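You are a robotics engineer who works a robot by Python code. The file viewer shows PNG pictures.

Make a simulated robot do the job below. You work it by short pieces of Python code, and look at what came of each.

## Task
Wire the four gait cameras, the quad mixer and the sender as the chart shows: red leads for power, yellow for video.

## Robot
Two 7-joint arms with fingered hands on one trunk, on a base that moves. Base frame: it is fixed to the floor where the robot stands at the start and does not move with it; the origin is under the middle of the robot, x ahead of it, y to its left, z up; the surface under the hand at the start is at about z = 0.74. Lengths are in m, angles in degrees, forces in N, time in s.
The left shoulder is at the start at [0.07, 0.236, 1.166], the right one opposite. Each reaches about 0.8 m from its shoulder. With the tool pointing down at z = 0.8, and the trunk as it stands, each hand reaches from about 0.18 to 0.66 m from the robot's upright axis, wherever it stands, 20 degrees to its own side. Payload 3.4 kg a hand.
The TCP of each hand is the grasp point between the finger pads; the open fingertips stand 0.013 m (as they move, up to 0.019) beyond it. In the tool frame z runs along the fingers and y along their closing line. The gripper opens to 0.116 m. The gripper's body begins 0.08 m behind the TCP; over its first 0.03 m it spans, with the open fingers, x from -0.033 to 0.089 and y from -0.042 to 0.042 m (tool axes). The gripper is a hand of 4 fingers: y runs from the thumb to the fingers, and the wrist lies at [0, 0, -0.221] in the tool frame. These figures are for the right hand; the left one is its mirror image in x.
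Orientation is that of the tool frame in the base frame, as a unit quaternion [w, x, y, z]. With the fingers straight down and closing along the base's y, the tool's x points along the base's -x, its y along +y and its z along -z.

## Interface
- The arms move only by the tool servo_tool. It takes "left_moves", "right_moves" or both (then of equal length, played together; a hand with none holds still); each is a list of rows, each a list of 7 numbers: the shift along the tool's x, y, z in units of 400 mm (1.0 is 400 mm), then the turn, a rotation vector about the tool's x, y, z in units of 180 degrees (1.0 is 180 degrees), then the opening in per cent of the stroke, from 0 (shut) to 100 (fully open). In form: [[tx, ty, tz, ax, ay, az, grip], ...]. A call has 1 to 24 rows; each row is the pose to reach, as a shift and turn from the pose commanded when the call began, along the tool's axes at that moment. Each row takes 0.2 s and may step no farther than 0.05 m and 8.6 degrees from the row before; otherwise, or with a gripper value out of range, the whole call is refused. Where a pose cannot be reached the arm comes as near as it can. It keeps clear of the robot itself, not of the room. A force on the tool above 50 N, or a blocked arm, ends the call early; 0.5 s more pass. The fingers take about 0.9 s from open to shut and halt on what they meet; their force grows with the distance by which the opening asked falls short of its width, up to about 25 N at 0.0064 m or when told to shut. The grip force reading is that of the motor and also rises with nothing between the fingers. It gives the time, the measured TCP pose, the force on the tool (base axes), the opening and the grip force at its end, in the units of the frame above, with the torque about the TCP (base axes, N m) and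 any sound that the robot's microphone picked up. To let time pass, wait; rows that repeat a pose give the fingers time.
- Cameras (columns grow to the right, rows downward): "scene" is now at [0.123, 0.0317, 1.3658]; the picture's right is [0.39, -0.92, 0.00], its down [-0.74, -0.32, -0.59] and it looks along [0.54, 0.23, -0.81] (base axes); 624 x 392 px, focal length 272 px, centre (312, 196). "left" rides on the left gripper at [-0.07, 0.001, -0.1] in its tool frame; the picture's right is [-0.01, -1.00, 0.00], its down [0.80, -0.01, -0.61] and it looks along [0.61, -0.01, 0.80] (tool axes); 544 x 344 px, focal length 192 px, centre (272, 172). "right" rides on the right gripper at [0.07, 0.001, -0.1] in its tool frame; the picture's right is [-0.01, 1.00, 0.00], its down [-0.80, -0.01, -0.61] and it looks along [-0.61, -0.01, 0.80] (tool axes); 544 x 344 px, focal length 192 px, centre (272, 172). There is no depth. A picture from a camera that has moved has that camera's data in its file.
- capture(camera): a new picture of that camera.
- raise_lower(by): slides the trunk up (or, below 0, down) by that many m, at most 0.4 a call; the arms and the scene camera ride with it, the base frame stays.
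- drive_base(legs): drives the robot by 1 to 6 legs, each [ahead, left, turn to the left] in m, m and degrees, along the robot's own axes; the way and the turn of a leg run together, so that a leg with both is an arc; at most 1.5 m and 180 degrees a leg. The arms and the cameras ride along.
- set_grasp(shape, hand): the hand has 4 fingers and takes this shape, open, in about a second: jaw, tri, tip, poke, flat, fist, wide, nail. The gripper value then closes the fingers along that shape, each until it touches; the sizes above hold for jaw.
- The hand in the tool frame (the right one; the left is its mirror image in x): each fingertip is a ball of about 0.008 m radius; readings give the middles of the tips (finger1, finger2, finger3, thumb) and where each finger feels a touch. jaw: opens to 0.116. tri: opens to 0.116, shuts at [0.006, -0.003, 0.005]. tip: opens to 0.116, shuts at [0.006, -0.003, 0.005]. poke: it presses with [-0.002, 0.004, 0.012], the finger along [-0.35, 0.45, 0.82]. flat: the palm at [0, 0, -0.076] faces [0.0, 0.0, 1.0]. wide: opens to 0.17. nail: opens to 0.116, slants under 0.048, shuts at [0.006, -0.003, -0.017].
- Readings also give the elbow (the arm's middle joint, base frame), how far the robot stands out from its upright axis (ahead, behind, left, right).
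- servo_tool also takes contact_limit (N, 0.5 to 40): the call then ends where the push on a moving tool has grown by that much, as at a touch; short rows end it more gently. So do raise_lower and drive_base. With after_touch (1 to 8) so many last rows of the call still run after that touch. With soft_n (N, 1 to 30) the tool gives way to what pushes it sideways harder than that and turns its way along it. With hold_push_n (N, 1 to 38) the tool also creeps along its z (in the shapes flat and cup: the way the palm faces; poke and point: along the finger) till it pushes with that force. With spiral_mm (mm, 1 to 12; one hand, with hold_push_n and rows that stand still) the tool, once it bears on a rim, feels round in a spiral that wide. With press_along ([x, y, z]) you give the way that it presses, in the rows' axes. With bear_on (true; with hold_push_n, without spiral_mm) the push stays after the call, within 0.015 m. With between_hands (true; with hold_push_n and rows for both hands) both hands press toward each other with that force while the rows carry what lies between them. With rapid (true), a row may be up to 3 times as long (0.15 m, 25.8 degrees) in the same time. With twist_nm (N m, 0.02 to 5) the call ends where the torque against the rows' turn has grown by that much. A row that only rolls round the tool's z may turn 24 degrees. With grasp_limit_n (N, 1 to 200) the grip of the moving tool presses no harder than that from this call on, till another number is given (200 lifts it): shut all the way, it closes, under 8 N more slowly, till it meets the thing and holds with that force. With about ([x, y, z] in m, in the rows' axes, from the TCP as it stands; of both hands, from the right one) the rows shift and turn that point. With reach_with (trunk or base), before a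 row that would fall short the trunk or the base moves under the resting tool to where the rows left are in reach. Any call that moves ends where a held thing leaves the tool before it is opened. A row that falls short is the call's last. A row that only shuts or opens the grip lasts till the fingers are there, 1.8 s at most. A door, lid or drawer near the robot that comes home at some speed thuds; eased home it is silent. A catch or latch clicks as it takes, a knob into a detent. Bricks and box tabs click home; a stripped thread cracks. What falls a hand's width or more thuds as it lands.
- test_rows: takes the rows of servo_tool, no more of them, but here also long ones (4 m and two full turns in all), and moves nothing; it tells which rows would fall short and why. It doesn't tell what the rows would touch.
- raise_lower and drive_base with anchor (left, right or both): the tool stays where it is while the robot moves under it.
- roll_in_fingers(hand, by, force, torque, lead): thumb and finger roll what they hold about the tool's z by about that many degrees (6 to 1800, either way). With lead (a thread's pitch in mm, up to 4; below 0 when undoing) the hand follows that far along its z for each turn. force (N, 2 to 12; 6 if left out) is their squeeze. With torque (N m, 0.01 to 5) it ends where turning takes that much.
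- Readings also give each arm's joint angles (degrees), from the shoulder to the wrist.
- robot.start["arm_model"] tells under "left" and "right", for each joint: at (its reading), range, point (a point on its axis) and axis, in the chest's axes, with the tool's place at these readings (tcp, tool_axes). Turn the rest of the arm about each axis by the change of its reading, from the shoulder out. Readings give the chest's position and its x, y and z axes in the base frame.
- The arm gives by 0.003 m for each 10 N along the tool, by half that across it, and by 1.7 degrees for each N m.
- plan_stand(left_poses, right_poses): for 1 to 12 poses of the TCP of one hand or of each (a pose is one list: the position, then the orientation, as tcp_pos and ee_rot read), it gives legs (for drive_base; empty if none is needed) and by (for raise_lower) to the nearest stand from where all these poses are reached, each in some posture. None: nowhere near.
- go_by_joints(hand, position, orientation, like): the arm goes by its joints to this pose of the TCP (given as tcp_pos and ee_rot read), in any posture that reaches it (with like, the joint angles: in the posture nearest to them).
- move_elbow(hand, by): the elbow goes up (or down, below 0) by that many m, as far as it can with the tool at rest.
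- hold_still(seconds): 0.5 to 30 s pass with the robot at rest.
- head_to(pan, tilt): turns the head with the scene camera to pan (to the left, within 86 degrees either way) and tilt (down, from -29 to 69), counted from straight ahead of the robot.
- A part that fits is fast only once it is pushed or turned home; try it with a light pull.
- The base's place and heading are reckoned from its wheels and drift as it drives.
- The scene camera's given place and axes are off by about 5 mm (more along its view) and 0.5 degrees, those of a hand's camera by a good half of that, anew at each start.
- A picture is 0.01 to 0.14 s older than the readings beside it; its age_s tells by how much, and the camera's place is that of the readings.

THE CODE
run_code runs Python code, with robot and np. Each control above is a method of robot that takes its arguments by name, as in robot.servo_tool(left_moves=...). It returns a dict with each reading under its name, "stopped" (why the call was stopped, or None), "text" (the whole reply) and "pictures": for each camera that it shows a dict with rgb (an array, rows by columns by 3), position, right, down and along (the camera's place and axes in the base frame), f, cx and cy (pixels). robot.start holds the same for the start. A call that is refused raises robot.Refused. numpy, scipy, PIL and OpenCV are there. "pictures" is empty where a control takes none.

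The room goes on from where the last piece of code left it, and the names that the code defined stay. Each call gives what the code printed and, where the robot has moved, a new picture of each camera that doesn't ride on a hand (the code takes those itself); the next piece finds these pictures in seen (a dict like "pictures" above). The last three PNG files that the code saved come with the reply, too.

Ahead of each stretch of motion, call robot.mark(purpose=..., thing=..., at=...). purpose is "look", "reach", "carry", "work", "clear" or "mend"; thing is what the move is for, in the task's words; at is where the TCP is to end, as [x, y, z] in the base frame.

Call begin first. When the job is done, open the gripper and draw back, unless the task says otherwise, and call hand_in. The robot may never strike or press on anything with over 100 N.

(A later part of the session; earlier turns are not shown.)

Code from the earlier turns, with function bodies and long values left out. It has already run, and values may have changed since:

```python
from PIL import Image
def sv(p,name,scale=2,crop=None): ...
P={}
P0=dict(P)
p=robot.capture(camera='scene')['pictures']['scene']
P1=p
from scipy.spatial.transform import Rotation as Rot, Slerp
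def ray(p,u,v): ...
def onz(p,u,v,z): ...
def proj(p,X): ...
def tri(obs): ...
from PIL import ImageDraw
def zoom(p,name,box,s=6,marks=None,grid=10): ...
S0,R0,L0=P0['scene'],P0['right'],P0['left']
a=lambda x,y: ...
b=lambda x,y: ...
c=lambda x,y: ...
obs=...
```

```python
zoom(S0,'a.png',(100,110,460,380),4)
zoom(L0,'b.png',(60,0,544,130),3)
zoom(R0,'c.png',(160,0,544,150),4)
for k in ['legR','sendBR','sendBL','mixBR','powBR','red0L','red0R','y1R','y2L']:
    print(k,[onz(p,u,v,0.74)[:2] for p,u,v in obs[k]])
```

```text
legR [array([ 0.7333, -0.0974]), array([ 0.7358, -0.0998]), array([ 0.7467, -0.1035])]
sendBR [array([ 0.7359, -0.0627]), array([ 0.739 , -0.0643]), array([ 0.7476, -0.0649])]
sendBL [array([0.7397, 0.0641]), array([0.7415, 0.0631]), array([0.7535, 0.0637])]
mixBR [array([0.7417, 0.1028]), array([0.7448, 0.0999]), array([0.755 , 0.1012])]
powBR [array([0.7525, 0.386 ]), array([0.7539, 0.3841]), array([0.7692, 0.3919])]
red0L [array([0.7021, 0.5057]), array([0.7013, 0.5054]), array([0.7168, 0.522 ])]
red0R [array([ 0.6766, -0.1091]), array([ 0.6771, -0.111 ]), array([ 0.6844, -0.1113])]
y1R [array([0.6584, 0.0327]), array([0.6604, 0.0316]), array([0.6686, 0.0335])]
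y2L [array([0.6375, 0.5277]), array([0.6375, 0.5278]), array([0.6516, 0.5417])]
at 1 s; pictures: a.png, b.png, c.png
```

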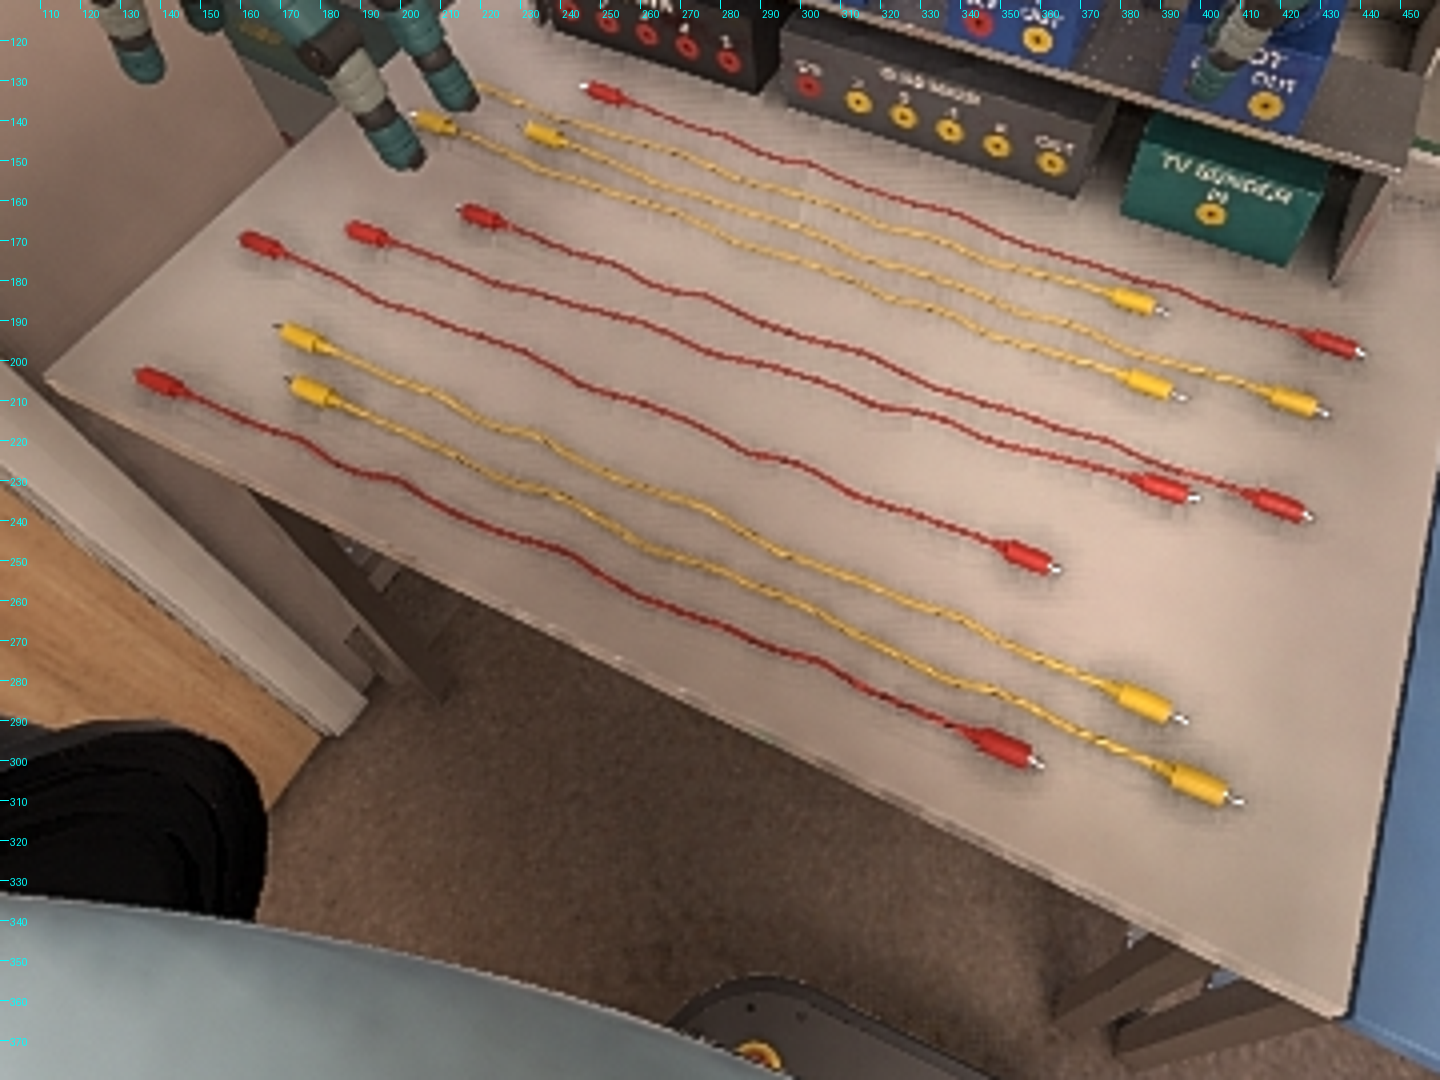

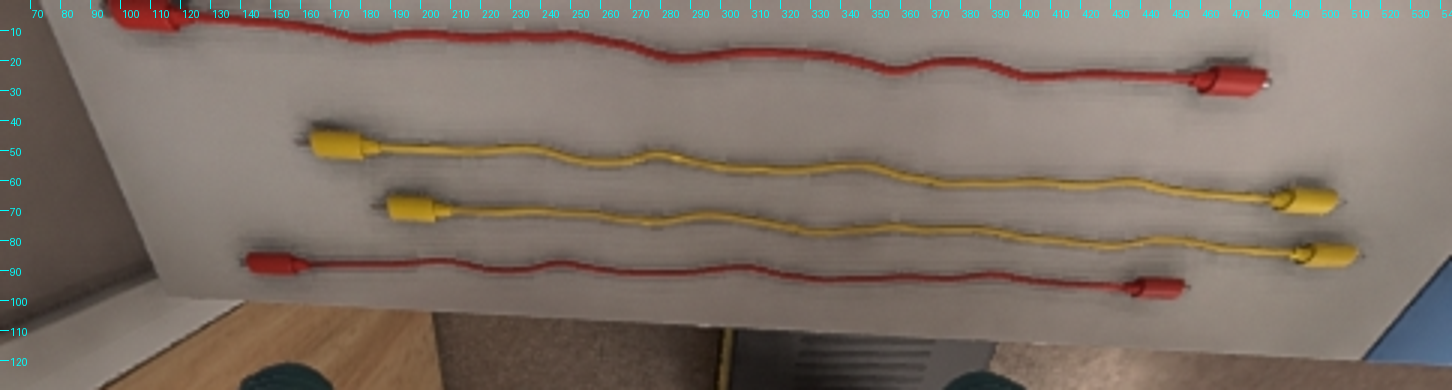

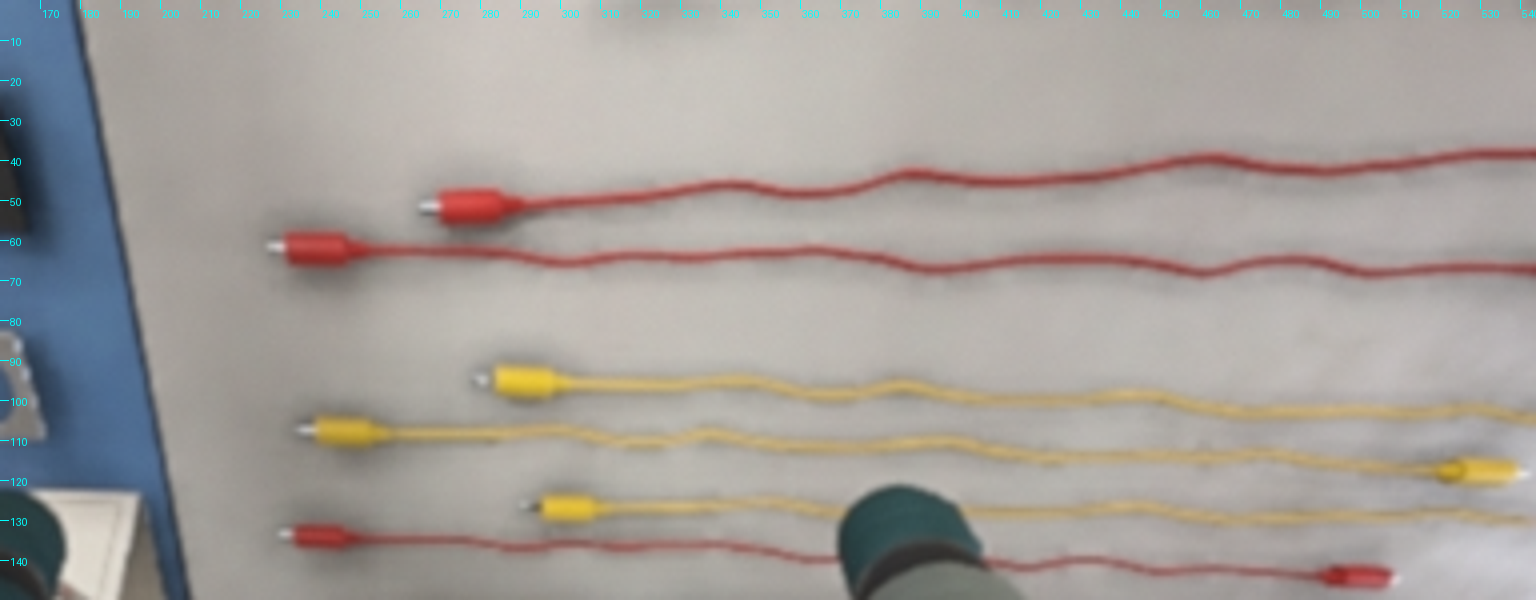

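```python
from scipy.optimize import least_squares
for p,n in [(S0,'scene'),(P1,'scene'),(R0,'right'),(L0,'left')]: p['cam']=n
sa=lambda x,y:(S0,100+x/4,110+y/4)
lb=lambda x,y:(L0,60+x/3,y/3)
rc=lambda x,y:(R0,160+x/4,y/4)
s1=lambda x,y:(P1,x/2.5,y/2.5)
plug_obs={
'0L':[a(217,620),c(203,574),b(1410,171)],'0R':[a(1315,998),c(1380,927),b(98,120)],
'1L':[s1(467,682)],'1R':[a(1012,933),c(1050,870),b(410,86)],
'2L':[a(122,682),c(98,648),b(1560,41)],'2R':[sa(1295,403),rc(343,432),s1(1045,883)],
'3L':[sa(433,122)],'3R':[sa(1150,386),rc(524,382),s1(946,877)],
'4L':[sa(480,215),s1(481,783)],'4R':[sa(1283,506),rc(316,249)],
'5L':[sa(366,234),s1(398,803)],'5R':[sa(1165,490),rc(472,207)],
'6L':[sa(259,243),s1(320,817)],'6R':[sa(1028,558),lb(1238,80)],
'7L':[sa(300,337),lb(336,144),s1(337,893)],'7R':[sa(1146,704),lb(1311,201)],
'8L':[sa(309,390),lb(411,209),s1(337,940)],'8R':[sa(1201,785),lb(1332,255)],
'9L':[sa(157,380),lb(267,263),s1(216,941)],'9R':[sa(1005,749),lb(1161,288)]}
tab_obs={'FL':[sa(45,376),lb(163,296)],'FR':[sa(1345,1018),lb(1362,361)]}
for k in ['legR','sendBR','sendBL','mixBR','powBR']: tab_obs[k]=obs[k]
low=['P1','P2','P3','P4','P5','M12','M1','M2','M3','M4','MOUT','SEND']
up=['FRONT12','FRONTOUT','REAR12','REAROUT','SIDE12','SIDEOUT','FOOT12','FOOTOUT']
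def camR(p): return np.stack([p['right'],p['down'],p['along']],1)
def proj2(p,X,cal):
    q=cal[p['cam']]
    Rm=camR(p); d=Rm.T@(np.asarray(X)-p['position'])-q[:3]
    d=Rot.from_rotvec(q[3:6]).inv().apply(d)
    xy=d[:2]/d[2]; xy=xy*(1+q[6]*(xy@xy))*(1+q[7])
    return np.array([p['cx'],p['cy']])+p['f']*xy
def fit(usek):
    keys=list(plug_obs)+list(tab_obs)
    x0=[0]*24+[0.74,0.76,-0.04,0.77,0.86,0.0]
    for k in keys:
        o=(plug_obs.get(k) or tab_obs.get(k))[0]; x0+=list(onz(*o,0.745)[:2])
    for k in low+up: x0.append(tri(obs[k])[0][1])
    def unpack(x):
        cal={n:x[8*i:8*i+8] for i,n in enumerate(['scene','left','right'])}
        zt,xs,ang,zl,zu,du=x[24:30]
        pts={}
        for i,k in enumerate(keys): pts[k]=np.array([x[30+2*i],x[31+2*i],zt+(0.008 if k in plug_obs else 0)])
        j=30+2*len(keys)
        for i,k in enumerate(low+up):
            y=x[j+i]; pts[k]=np.array([xs-ang*(y-0.25)+(du if k in up else 0),y,zl if k in low else zu])
        return cal,pts
    def res(x):
        cal,pts=unpack(x); r=[]
        for k,X in pts.items():
            for p,u,v in (plug_obs.get(k) or tab_obs.get(k) or obs[k]):
                r+=list((proj2(p,X,cal)-[u,v])/0.35)
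        for n,s in [('scene',1),('left',.55),('right',.55)]:
            q=cal[n]; r+=list(q[:3]/(np.array([.004,.004,.007])*s))+list(q[3:6]/(0.007*s))+[q[6]/(0.05 if usek else 1e-5),q[7]/(0.02 if usek else 1e-5)]
        r.append((x[24]-0.74)/0.01)
        return np.array(r)
    s=least_squares(res,np.array(x0,float),x_scale=0.01)
    cal,pts=unpack(s.x)
    print('cost',s.cost,len(s.fun),s.x[24:30]); print(cal)
    return cal,pts
cal,pts=fit(True)
cal,pts=fit(False)
for k,v in pts.items(): print(k,v)
```

```text
cost 43.02907348514637 263 [ 0.7416  0.756  -0.0416  0.7712  0.8808 -0.0019]
{'scene': array([ 0.0005, -0.0004,  0.0003,  0.0073,  0.0066,  0.0031,  0.0012, -0.0015]), 'left': array([-0.0007, -0.0014,  0.0029,  0.    ,  0.0083,  0.001 , -0.0001,  0.0112]), 'right': array([-0.0008, -0.0018, -0.0035,  0.0008, -0.0041, -0.0035,  0.0009,  0.0042])}
cost 44.73797787402134 263 [ 0.742   0.7565 -0.0422  0.7718  0.8812 -0.0017]
{'scene': array([ 0.0005,  0.    , -0.0007,  0.0086,  0.0068,  0.0031,  0.    , -0.    ]), 'left': array([-0.0002, -0.0013,  0.0065,  0.0001,  0.0075,  0.0009,  0.    ,  0.    ]), 'right': array([-0.0002, -0.0015, -0.002 ,  0.0001, -0.0056, -0.003 ,  0.    ,  0.    ])}
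0L [0.707  0.5002 0.75  ]
0R [ 0.6772 -0.1127  0.75  ]
1L [0.6751 0.6416 0.75  ]
1R [0.6613 0.0287 0.75  ]
2L [0.6439 0.5208 0.75  ]
2R [ 0.6175 -0.0933  0.75  ]
3L [0.6204 0.6107 0.75  ]
3R [0.5932 0.0006 0.75  ]
4L [0.5466 0.515  0.75  ]
4R [ 0.5336 -0.098   0.75  ]
5L [0.4967 0.5841 0.75  ]
5R [ 0.5174 -0.0263  0.75  ]
6L [0.4574 0.6517 0.75  ]
6R [0.4361 0.0394 0.75  ]
7L [0.3983 0.5637 0.75  ]
7R [ 0.3755 -0.0481  0.75  ]
8L [0.3641 0.5269 0.75  ]
8R [ 0.3438 -0.086   0.75  ]
9L [0.3301 0.6303 0.75  ]
9R [0.321  0.0177 0.75  ]
FL [0.3061 0.7147 0.742 ]
FR [ 0.266  -0.1761  0.742 ]
legR [ 0.743  -0.1045  0.742 ]
sendBR [ 0.7451 -0.068   0.742 ]
sendBL [0.7498 0.0598 0.742 ]
mixBR [0.7521 0.0975 0.742 ]
powBR [0.7647 0.3839 0.742 ]
P1 [0.7699 0.5674 0.7718]
P2 [0.7682 0.5273 0.7718]
P3 [0.7665 0.4873 0.7718]
P4 [0.7648 0.447  0.7718]
P5 [0.7631 0.4067 0.7718]
M12 [0.76   0.3318 0.7718]
M1 [0.7581 0.287  0.7718]
M2 [0.7564 0.2469 0.7718]
M3 [0.7547 0.2071 0.7718]
M4 [0.753  0.1669 0.7718]
MOUT [0.7511 0.1218 0.7718]
SEND [ 0.7458 -0.0036  0.7718]
FRONT12 [0.7659 0.5132 0.8812]
FRONTOUT [0.764  0.4686 0.8812]
REAR12 [0.7592 0.3535 0.8812]
REAROUT [0.7573 0.3093 0.8812]
SIDE12 [0.7524 0.1933 0.8812]
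SIDEOUT [0.7505 0.1493 0.8812]
FOOT12 [0.7457 0.0344 0.8812]
FOOTOUT [ 0.7438 -0.0105  0.8812]
at 1 s; pictures: none, as the robot has not moved
```

```python
def corr(p,cal):
    q=cal[p['cam']]; Rm=camR(p); R2=Rm@Rot.from_rotvec(q[3:6]).as_matrix()
    d=dict(p); d['position']=np.array(p['position'])+Rm@q[:3]; d['right'],d['down'],d['along']=R2.T
    return d
S0c,L0c,R0c,P1c=[corr(p,cal) for p in (S0,L0,R0,P1)]
for n,(x,y) in {'doorframe':(335,738),'doorframe2':(368,705),'door':(270,808),'legL':(440,697),'legR':(1060,1025),'legR2':(1120,1055)}.items():
    print(n,onz(S0c,100+x/4,110+y/4,0))
for z in (0.15,0.25,0.35): print('basefront',z,onz(S0c,100+760/4,110+978/4,z),onz(S0c,100+680/4,110+1015/4,z),onz(S0c,100+990/4,110+1075/4,z))
for n,(x,y) in {'wall1':(512,265),'wall2':(545,455),'wall3':(570,665),'cab':(645,680)}.items(): print(n,onz(L0c,x/2.5,y/2.5,0))
for z in (0.15,0.25,0.35): print('base',z,[onz(L0c,x/2.5,y/2.5,z) for x,y in [(750,300),(755,390),(800,408),(975,300),(810,358),(905,352)]])
print('table BL',onz(S0c,568/2.5,245/2.5,0.742))
print(robot.start['text'][:200])
print(robot.plan_stand(left_poses=[[0.73,0.567,0.772]+list(np.roll(Rot.from_euler('y',135,degrees=True).as_quat(),1))]))
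```

```text
doorframe [0.2542 0.7652 0.    ]
doorframe2 [0.3032 0.7534 0.    ]
door [0.1581 0.7835 0.    ]
legL [0.3466 0.6764 0.    ]
legR [ 0.3104 -0.1416  0.    ]
legR2 [ 0.3089 -0.2075  0.    ]
basefront 0.15 [0.2141 0.1571 0.15  ] [0.1567 0.2142 0.15  ] [ 0.2263 -0.0738  0.15  ]
basefront 0.25 [0.2066 0.1467 0.25  ] [0.1539 0.1991 0.25  ] [ 0.2178 -0.0651  0.25  ]
basefront 0.35 [0.1991 0.1364 0.35  ] [0.1511 0.1841 0.35  ] [ 0.2093 -0.0565  0.35  ]
wall1 [0.0404 0.7771 0.    ]
wall2 [-0.5592  0.7922  0.    ]
wall3 [-1.8971  0.8814  0.    ]
cab [-2.0507  0.5227  0.    ]
base 0.15 [array([0.0199, 0.2202, 0.15  ]), array([-0.2142,  0.1838,  0.15  ]), array([-0.2679,  0.0622,  0.15  ]), array([ 0.0249, -0.2769,  0.15  ]), array([-0.1228,  0.0623,  0.15  ]), array([-0.1048, -0.1603,  0.15  ])]
base 0.25 [array([0.0609, 0.2367, 0.25  ]), array([-0.1501,  0.2039,  0.25  ]), array([-0.1985,  0.0943,  0.25  ]), array([ 0.0654, -0.2113,  0.25  ]), array([-0.0677,  0.0944,  0.25  ]), array([-0.0515, -0.1062,  0.25  ])]
base 0.35 [array([0.1019, 0.2532, 0.35  ]), array([-0.086,  0.224,  0.35 ]), array([-0.1291,  0.1264,  0.35  ]), array([ 0.1059, -0.1456,  0.35  ]), array([-0.0127,  0.1265,  0.35  ]), array([ 0.0018, -0.0521,  0.35  ])]
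table BL [0.8572 0.695  0.742 ]
time: 0.0
left_tcp_pos: [0.3674, 0.3851, 1.0674]
left_ee_rot: [-0.001, 0.0, 1.0, 0.0]
left_contact_force: [-0.5, -0.1, -0.6]
left_moment: [0.01, -0.03, -0.02]
left_opening: 0.1158
left_grasp_force: 0.
{'stopped': None, 'text': 'legs: [[0.15, 0.15, 0.0]]\nby: 0.0', 'legs': [[0.15, 0.15, 0.0]], 'by': 0.0, 'pictures': {}}
at 1 s; pictures: scene
```

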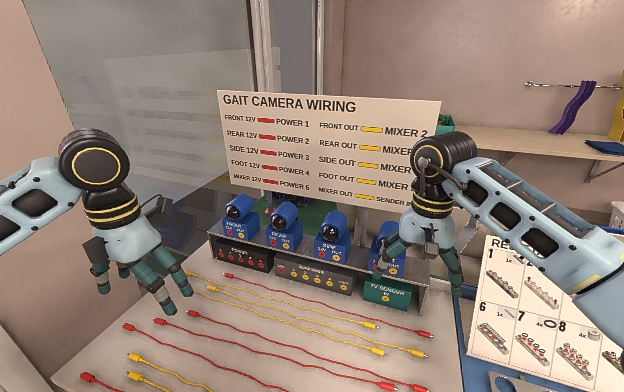

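```python
robot.mark(purpose='reach',thing='red lead',at=[0.677,-0.113,0.75])
r=robot.set_grasp(shape='tip',hand='right')
print(r['text'])
pr=robot.capture(camera='right')['pictures']['right']; sv(pr,'right.png',2)
ps=robot.capture(camera='scene')['pictures']['scene']; zoom(ps,'a.png',(340,120,560,330),5)
for x,y in [(70,548),(190,712),(60,630)]:
    o,d=ray(L0c,x/2.5,y/2.5); print([o+d*(yy-o[1])/d[1] for yy in (0.78,0.72)])
```

```text
time: 2.2
left_tcp_pos: [0.3669, 0.3853, 1.0677]
left_ee_rot: [-0.001, 0.0, 1.0, -0.001]
left_contact_force: [0.0, 0.1, 0.6]
left_moment: [0.04, -0.02, 0.02]
left_opening: 0.1158
left_grasp_force: 0.0
left_shape: jaw
left_fingertips: [[-0.0187, 0.0663, 0.0056], [0.0192, 0.0659, 0.0049], [0.0186, -0.0663, 0.0047], [-0.0185, -0.0658, 0.0053]]
left_joint angles: [47.9, 83.7, -22.2, 116.7, 98.3, -114.9, 122.2]
left_elbow: [0.1174, 0.5053, 1.1581]
right_tcp_pos: [0.5519, -0.0332, 1.0527]
right_ee_rot: [-0.001, 0.0, 1.0, -0.001]
right_contact_force: [0.6, -0.4, 0.5]
right_moment: [0.01, 0.02, 0.0]
right_opening: 0.1158
right_grasp_force: 0.0
right_shape: tip
right_fingertips: [[0.0189, 0.0656, 0.005], [-0.0189, 0.0662, 0.0041], [-0.0193, -0.0661, 0.0049], [0.0189, -0.0661, 0.0056]]
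right_joint angles: [91.1, 6.5, -68.5, 58.6, -100.7, 108.9, 140.5]
right_elbow: [0.3478, -0.2404, 1.1827]
trunk travel left (down, up): [-0.673, 0.267]
robot x, y, heading: [0.0012, -0.0022, 0.3]
stands out: [0.603, 0.263, 0.575, 0.315]
chest position: [0.0037, 0.0016, 1.1659]
chest axes: [[1.0, 0.0, -0.0027], [0.0, 1.0, -0.0014], [0.0027, 0.0014, 1.0]]
head pan, tilt: [18.0, 28.0]
[array([0.1774, 0.78  , 0.9569]), array([0.2167, 0.72  , 0.9882])]
[array([0.008 , 0.78  , 0.9875]), array([0.0731, 0.72  , 1.0142])]
[array([0.1395, 0.78  , 0.992 ]), array([0.1846, 0.72  , 1.018 ])]
at 2 s; pictures: scene, right.png, a.png
```

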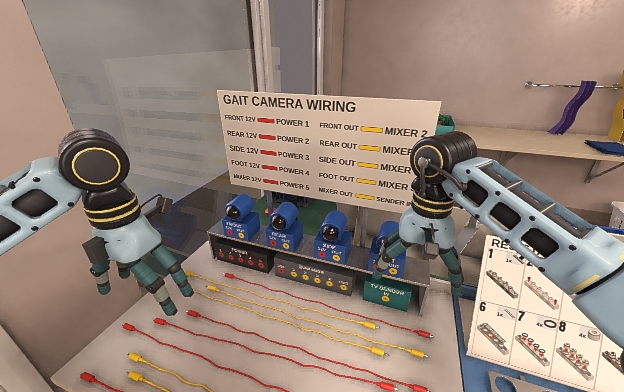

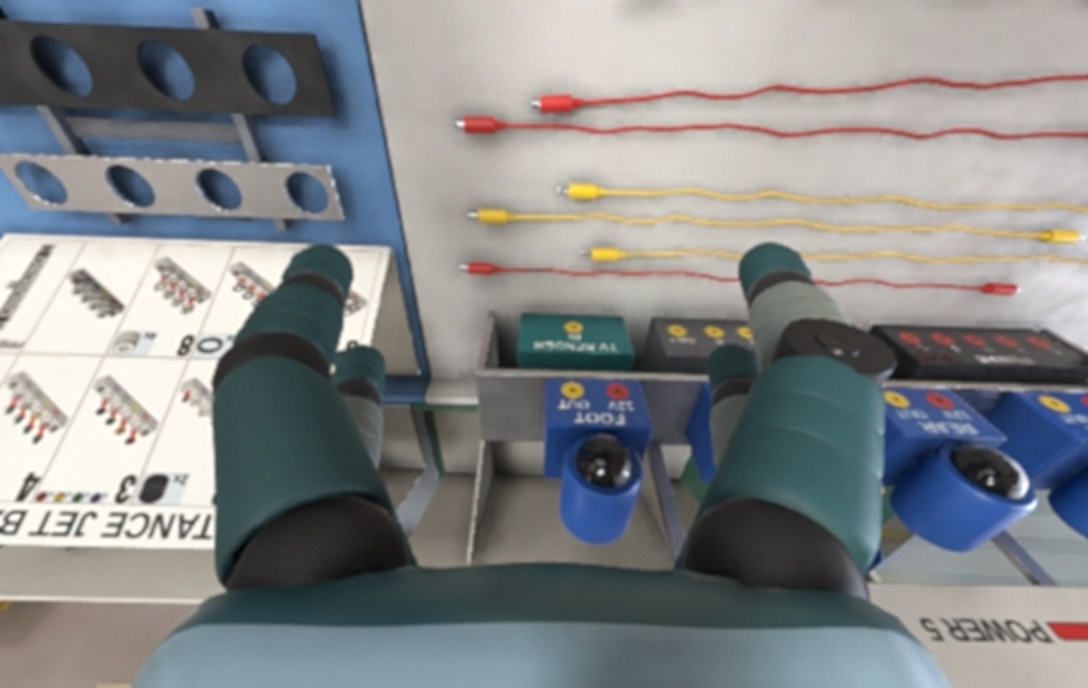

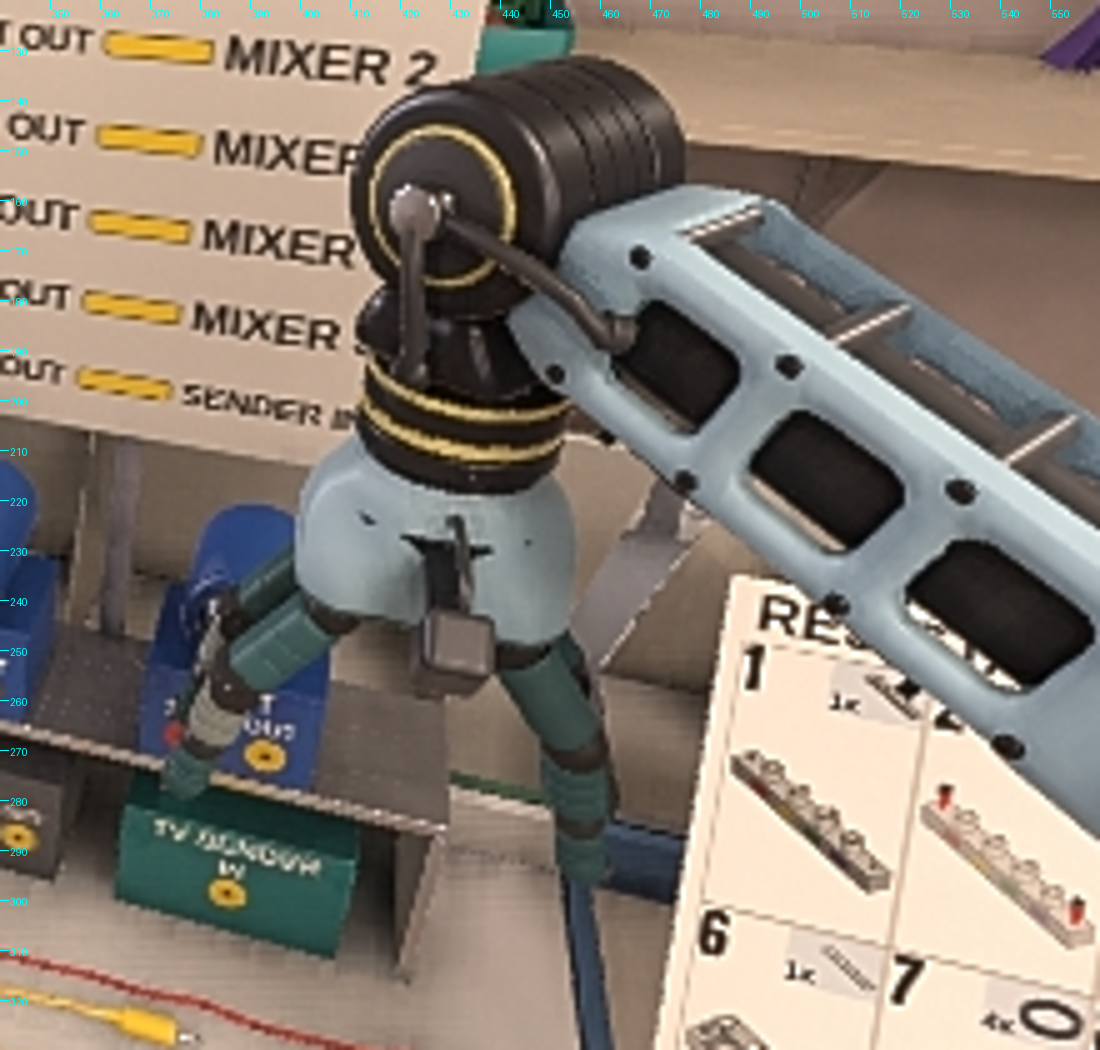

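```python
r=robot.servo_tool(right_moves=[[0,0,0,0,0,0,28]])
for k in r:
    if k.startswith('right') or k=='stopped': print(k,r[k])
print(r['pictures'].keys())
pr=robot.capture(camera='right')['pictures']['right']; sv(pr,'right.png',2)
ps=robot.capture(camera='scene')['pictures']['scene']; zoom(ps,'a.png',(340,120,560,330),5)
```

```text
stopped None
right_tcp_pos [0.5513, -0.0347, 1.0535]
right_ee_rot [-0.001, 0.0, 1.0, -0.001]
right_contact_force [0.4, -0.3, -0.4]
right_mean force [-0.13, -0.02, 0.02]
right_moment [-0.03, 0.02, 0.0]
right_opening 0.0318
right_grasp_force 0.1
right_shape tip
right_fingertips [[0.0187, 0.0237, 0.0058], [-0.0197, 0.0237, 0.0044], [-0.0186, -0.024, 0.0047], [0.0186, -0.0242, 0.0049]]
right_joint angles [91.1, 6.9, -68.4, 59.3, -100.6, 109.1, 140.8]
right_elbow [0.3428, -0.2412, 1.1822]
right joints allow a turn about the tool's z of [30.0, -310.0]
dict_keys([])
at 5 s; pictures: scene, right.png, a.png
```

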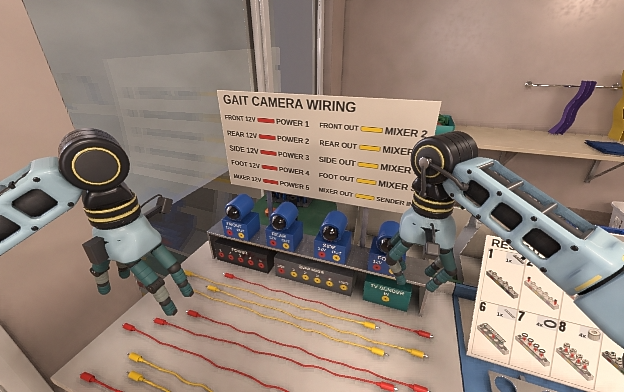

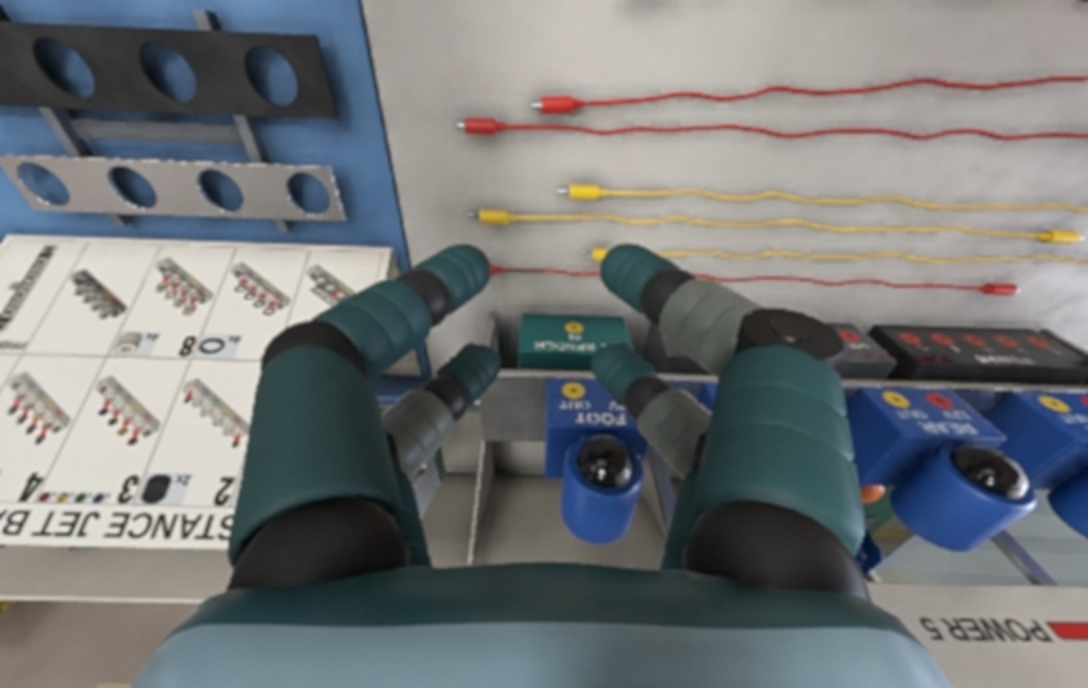

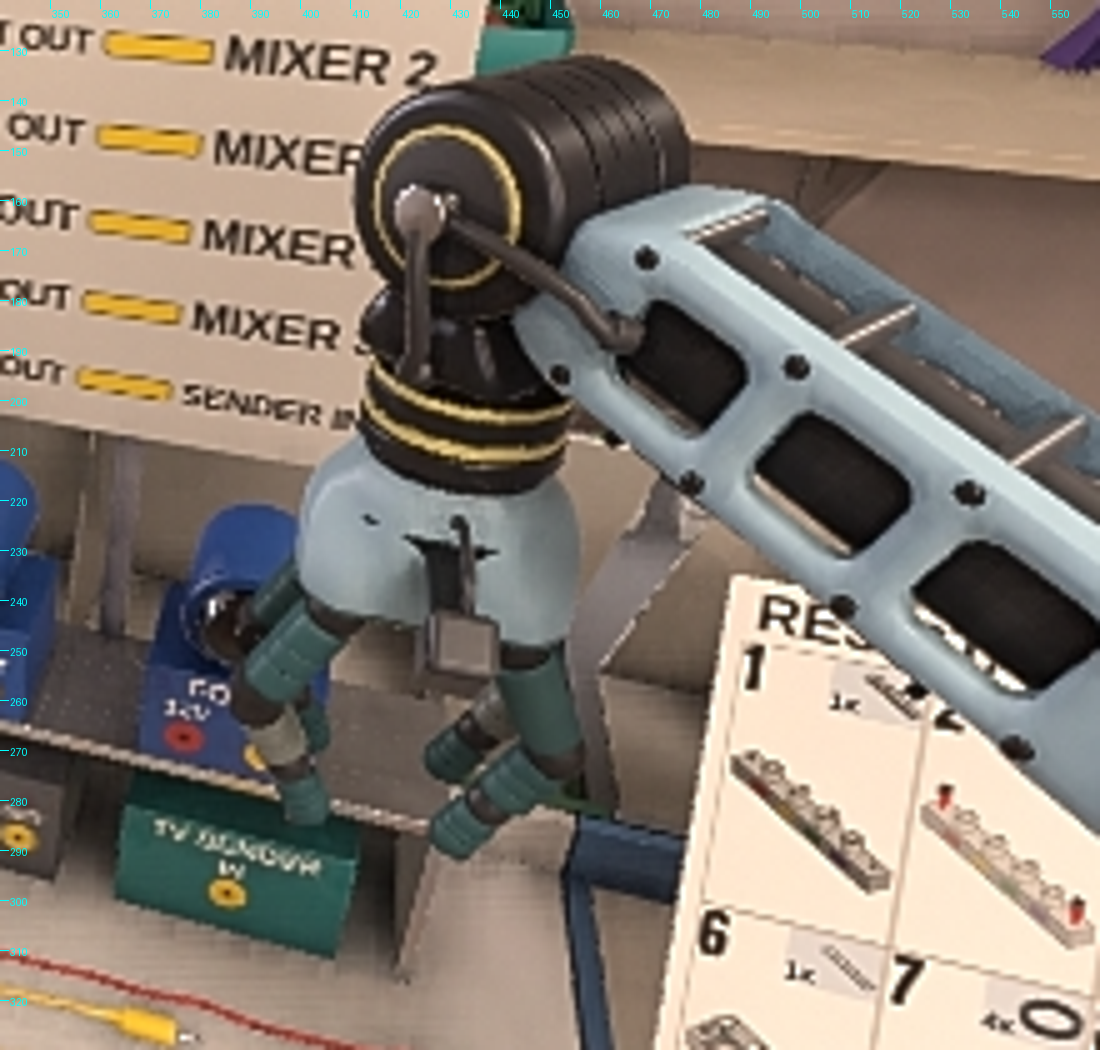

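```python
AM=robot.start['arm_model']
def rodr(k,t):
    K=np.array([[0,-k[2],k[1]],[k[2],0,-k[0]],[-k[1],k[0],0]]); return np.eye(3)+np.sin(t)*K+(1-np.cos(t))*K@K
MOD={}
for h in AM:
    m=AM[h]; ax=np.array(m['axis']); ax/=np.linalg.norm(ax,axis=1)[:,None]
    MOD[h]=dict(at=np.radians(m['at']),ax=ax,pt=np.array(m['point']),tcp=np.array(m['tcp']),R=np.array(m['tool_axes']).T,rng=np.radians(m['range']))
def fk(h,q):
    m=MOD[h]; R=np.eye(3); t=np.zeros(3); A=[];Pn=[]
    for i in range(7):
        A.append(R@m['ax'][i]); Pn.append(R@m['pt'][i]+t)
        Ri=rodr(m['ax'][i],q[i]-m['at'][i]); t=t+R@(m['pt'][i]-Ri@m['pt'][i]); R=R@Ri
    return R@m['tcp']+t,R@m['R'],np.array(A),np.array(Pn)
def ik(h,p,Rt,q0,it=60,center=0.0):
    m=MOD[h]; q=q0.copy(); lo,hi=m['rng'].T
    for _ in range(it):
        x,R,A,Pn=fk(h,q)
        e=np.r_[p-x,0.25*Rot.from_matrix(Rt@R.T).as_rotvec()]
        J=np.r_[np.cross(A,x-Pn).T,0.25*A.T]
        Ji=J.T@np.linalg.inv(J@J.T+1e-4*np.eye(6))
        dq=Ji@e
        if center:
            s=(q-(lo+hi)/2)/((hi-lo)/2); dq+=(np.eye(7)-Ji@J)@(-center*s**7)
        dq*=min(1,0.4/(np.abs(dq).max()+1e-9))
        q=np.clip(q+dq,lo,hi)
        if not center and np.linalg.norm(e)<2e-4: break
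    x,R,A,Pn=fk(h,q); e=np.r_[p-x,0.25*Rot.from_matrix(Rt@R.T).as_rotvec()]
    return q,np.linalg.norm(e),Pn
def toolR(h,yaw,a=70,roll=0):
    # plug axis horizontal at heading yaw; camera on top
    a=np.radians(a); z=np.array([np.sin(a),0,-np.cos(a)]); upv=np.array([np.cos(a),0,np.sin(a)])
    x=upv if h=='right' else -upv
    R=np.stack([x,np.cross(z,x),z],1)
    return Rot.from_euler('z',yaw,degrees=True).as_matrix()@Rot.from_euler('x',roll,degrees=True).as_matrix()@R
def gp(h): return np.array([-0.019 if h=='right' else 0.019,0,0.005])
rng=np.random.default_rng(0)
def sols(h,X,Rt,chest,n=12):
    out=[]
    for i in range(n):
        lo,hi=MOD[h]['rng'].T
        q0=lo+(hi-lo)*rng.uniform(0.15,0.85,7)
        q,e,Pn=ik(h,X-Rt@gp(h)-chest,Rt,q0,40)
        if e<0.002:
            q,e,Pn=ik(h,X-Rt@gp(h)-chest,Rt,q,25,0.3)
            out.append((np.degrees(np.minimum(q-lo,hi-q)).min(),np.degrees(q),Pn[3]+chest))
    return sorted(out,key=lambda s:-s[0])
print(fk('right',np.radians(r['right_joint angles']))[0]+r['chest position'],r['right_tcp_pos'])
chest=np.array([0.15,0.2,1.166])
import time;t0=time.time()
for h,k,yaw in [('left','0L',87.6),('left','3L',87.6),('left','9L',87.6),('left','8L',87.6),('right','0R',-92.4),('right','1R',-92.4),('right','6R',-92.4),('right','9R',-92.4),('right','8R',-92.4),('left','0R',-92.4),('left','9R',-92.4),('left','P1',-2.4),('left','P5',-2.4),('left','MOUT',-2.4),('right','M12',-2.4),('right','FOOTOUT',-2.4),('right','REAR12',-2.4)]:
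    s=sols(h,pts[k]-([0.022,0,0] if abs(yaw)<10 else 0),toolR(h,yaw),chest)
    print(h,k,len(s))
    seen_=[]
    for m_,q,el in s:
        if any(np.abs(q-q2).max()<40 for q2 in seen_): continue
        seen_.append(q); print('   ',round(m_),np.round(q),np.round(el,2))
print(time.time()-t0)
```

```text
[ 0.5496 -0.0367  1.0564] [0.5513, -0.0347, 1.0535]
left 0L 0
left 3L 2
    19 [ 15.  -4.   0.  68. 106.  87.   6.] [0.31 0.41 0.91]
    7 [  59.   32. -104.   68.   27. -108. -128.] [0.43 0.56 1.03]
left 9L 0
left 8L 6
    16 [-38.  -7. -17. 113.  96.  96.  15.] [0.07 0.39 0.94]
    7 [ -37.   -4.  -19.  113.  -82.  -99. -165.] [0.08 0.41 0.93]
    2 [  72.   19. -145.  113.   70. -112.  -65.] [0.46 0.51 1.06]
right 0R 0
right 1R 0
right 6R 3
    1 [  72.  -11. -137.   78.  -88.  114.  101.] [0.46 0.03 1.06]
    1 [  71.  -11. -137.   78.   91. -114.  -79.] [0.46 0.03 1.06]
right 9R 6
    4 [  67.  -10. -139.   96.  -83.  111.  124.] [0.45 0.03 1.04]
    4 [  67.  -10. -139.   96.   96. -111.  -56.] [0.45 0.03 1.04]
    3 [-37. -20. -32.  96.  84. 112.  27.] [0.09 0.07 0.95]
right 8R 6
    11 [-38. -12. -21. 109.  91. 102.  19.] [0.08 0.03 0.94]
    4 [  71.   10. -143.  109.   82. -109.  -59.] [ 0.47 -0.07  1.06]
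    3 [  72.    9. -144.  109.  -97.  109.  121.] [ 0.47 -0.07  1.06]
left 0R 0
left 9R 7
    40 [  31.   23. -102.  104.    2.   -8.  116.] [0.35 0.51 0.94]
    39 [  12.   23.  -83.  104. -125.   17. -132.] [0.28 0.52 0.91]
    30 [-23.   7. -46. 104.  56. -46.  11.] [0.13 0.45 0.91]
    29 [  46.   17. -118.  104.  128.   15.    3.] [0.4  0.49 0.97]
    1 [ -40.  -16.  -28.  104. -135.   66.  171.] [0.07 0.35 0.95]
left P1 9
    55 [ -0.  32.  -7.  85.  29. -12.  94.] [0.24 0.58 0.93]
    40 [  53.   63.  -98.   85.  -51.  -32. -132.] [0.34 0.66 1.07]
    35 [  1.  12.  13.  85.  51. -25.  48.] [0.25 0.5  0.9 ]
    35 [ 49.  63. -93.  85. 129.  30.  46.] [0.33 0.66 1.07]
    32 [  -1.   19.    6.   85. -132.   20. -120.] [0.24 0.53 0.91]
left P5 8
    26 [  65.   44. -115.   94.  -27.  -55. -146.] [0.41 0.61 1.07]
    18 [ -3.  -5.   1.  94.   4. -21.  81.] [0.23 0.41 0.89]
    4 [  -2.  -17.   11.   94. -160.   23. -129.] [0.24 0.36 0.9 ]
left MOUT 2
    12 [ 23. -11. -54.  62. 123.  50.  -9.] [0.33 0.36 0.93]
    0 [  75.  -16. -138.   62. -164.   68.   42.] [0.46 0.34 1.08]
right M12 0
right FOOTOUT 8
    28 [ -4.   6. -10. 116. -14. -44. 110.] [ 0.23 -0.06  0.89]
    17 [  86.   51. -123.  116.  -10.  -66. -155.] [ 0.41 -0.24  1.14]
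    2 [  5.  31. -27. 116. 162.  51. -38.] [ 0.26 -0.17  0.93]
right REAR12 2
    0 [ 38. -23. -59.  53. -46. -66. 167.] [0.38 0.09 0.98]
    0 [  81.  -23. -123.   53. -154.   73.   24.] [0.45 0.09 1.11]
7.28552770614624
at 5 s; pictures: none, as the robot has not moved
```

```python
for h in ('left','right'):
    x,R,A,Pn=fk(h,np.zeros(7)); print(h,x,'\n',np.round(R,2),'\n',np.round(A,2),'\n',np.round(Pn,3))
# card on the neighbouring table
print(tri([(S0c,1328/2.5,255/2.5),(P1c,1217/2.5,588/2.5)]), onz(S0c,1175/2.5,535/2.5,0.742), onz(R0c,487/2.5,308/2.5,0.742))
print(tri([(S0c,1328/2.5,255/2.5),(P1c,1217/2.5,588/2.5),(R0c,450/2.5,675/2.5)]))
```

```text
left [ 0.0691  0.2355 -0.7979] 
 [[-0.  1.  0.]
 [ 1.  0.  0.]
 [ 0.  0. -1.]] 
 [[ 0. -1. -0.]
 [ 1. -0.  0.]
 [-0. -0.  1.]
 [ 0. -1. -0.]
 [-0. -0.  1.]
 [ 0. -1. -0.]
 [-0. -0.  1.]] 
 [[ 0.067  0.168  0.   ]
 [ 0.067  0.234  0.001]
 [ 0.067  0.234 -0.082]
 [ 0.096  0.235 -0.273]
 [ 0.068  0.235 -0.37 ]
 [ 0.068  0.235 -0.576]
 [ 0.069  0.235 -0.631]]
right [ 0.0691 -0.2367 -0.7985] 
 [[ 0.  1.  0.]
 [ 1. -0.  0.]
 [ 0.  0. -1.]] 
 [[ 0. -1. -0.]
 [-1.  0. -0.]
 [ 0.  0. -1.]
 [-0. -1. -0.]
 [ 0.  0. -1.]
 [-0. -1. -0.]
 [ 0.  0. -1.]] 
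 [[ 0.067 -0.171  0.   ]
 [ 0.067 -0.238 -0.   ]
 [ 0.067 -0.238 -0.082]
 [ 0.096 -0.237 -0.273]
 [ 0.068 -0.237 -0.371]
 [ 0.069 -0.237 -0.577]
 [ 0.069 -0.237 -0.632]]
(array([ 0.8164, -0.2216,  0.997 ]), [array([0.1, 0. ]), array([-0.1, -0. ])]) [ 0.6615 -0.213   0.742 ] [ 0.6542 -0.2124  0.742 ]
(array([ 0.9466, -0.267 ,  0.9252]), [array([-1.3,  0.6]), array([-0.7, -2.1]), array([-1.7, -1.7])])
at 5 s; pictures: none, as the robot has not moved
```

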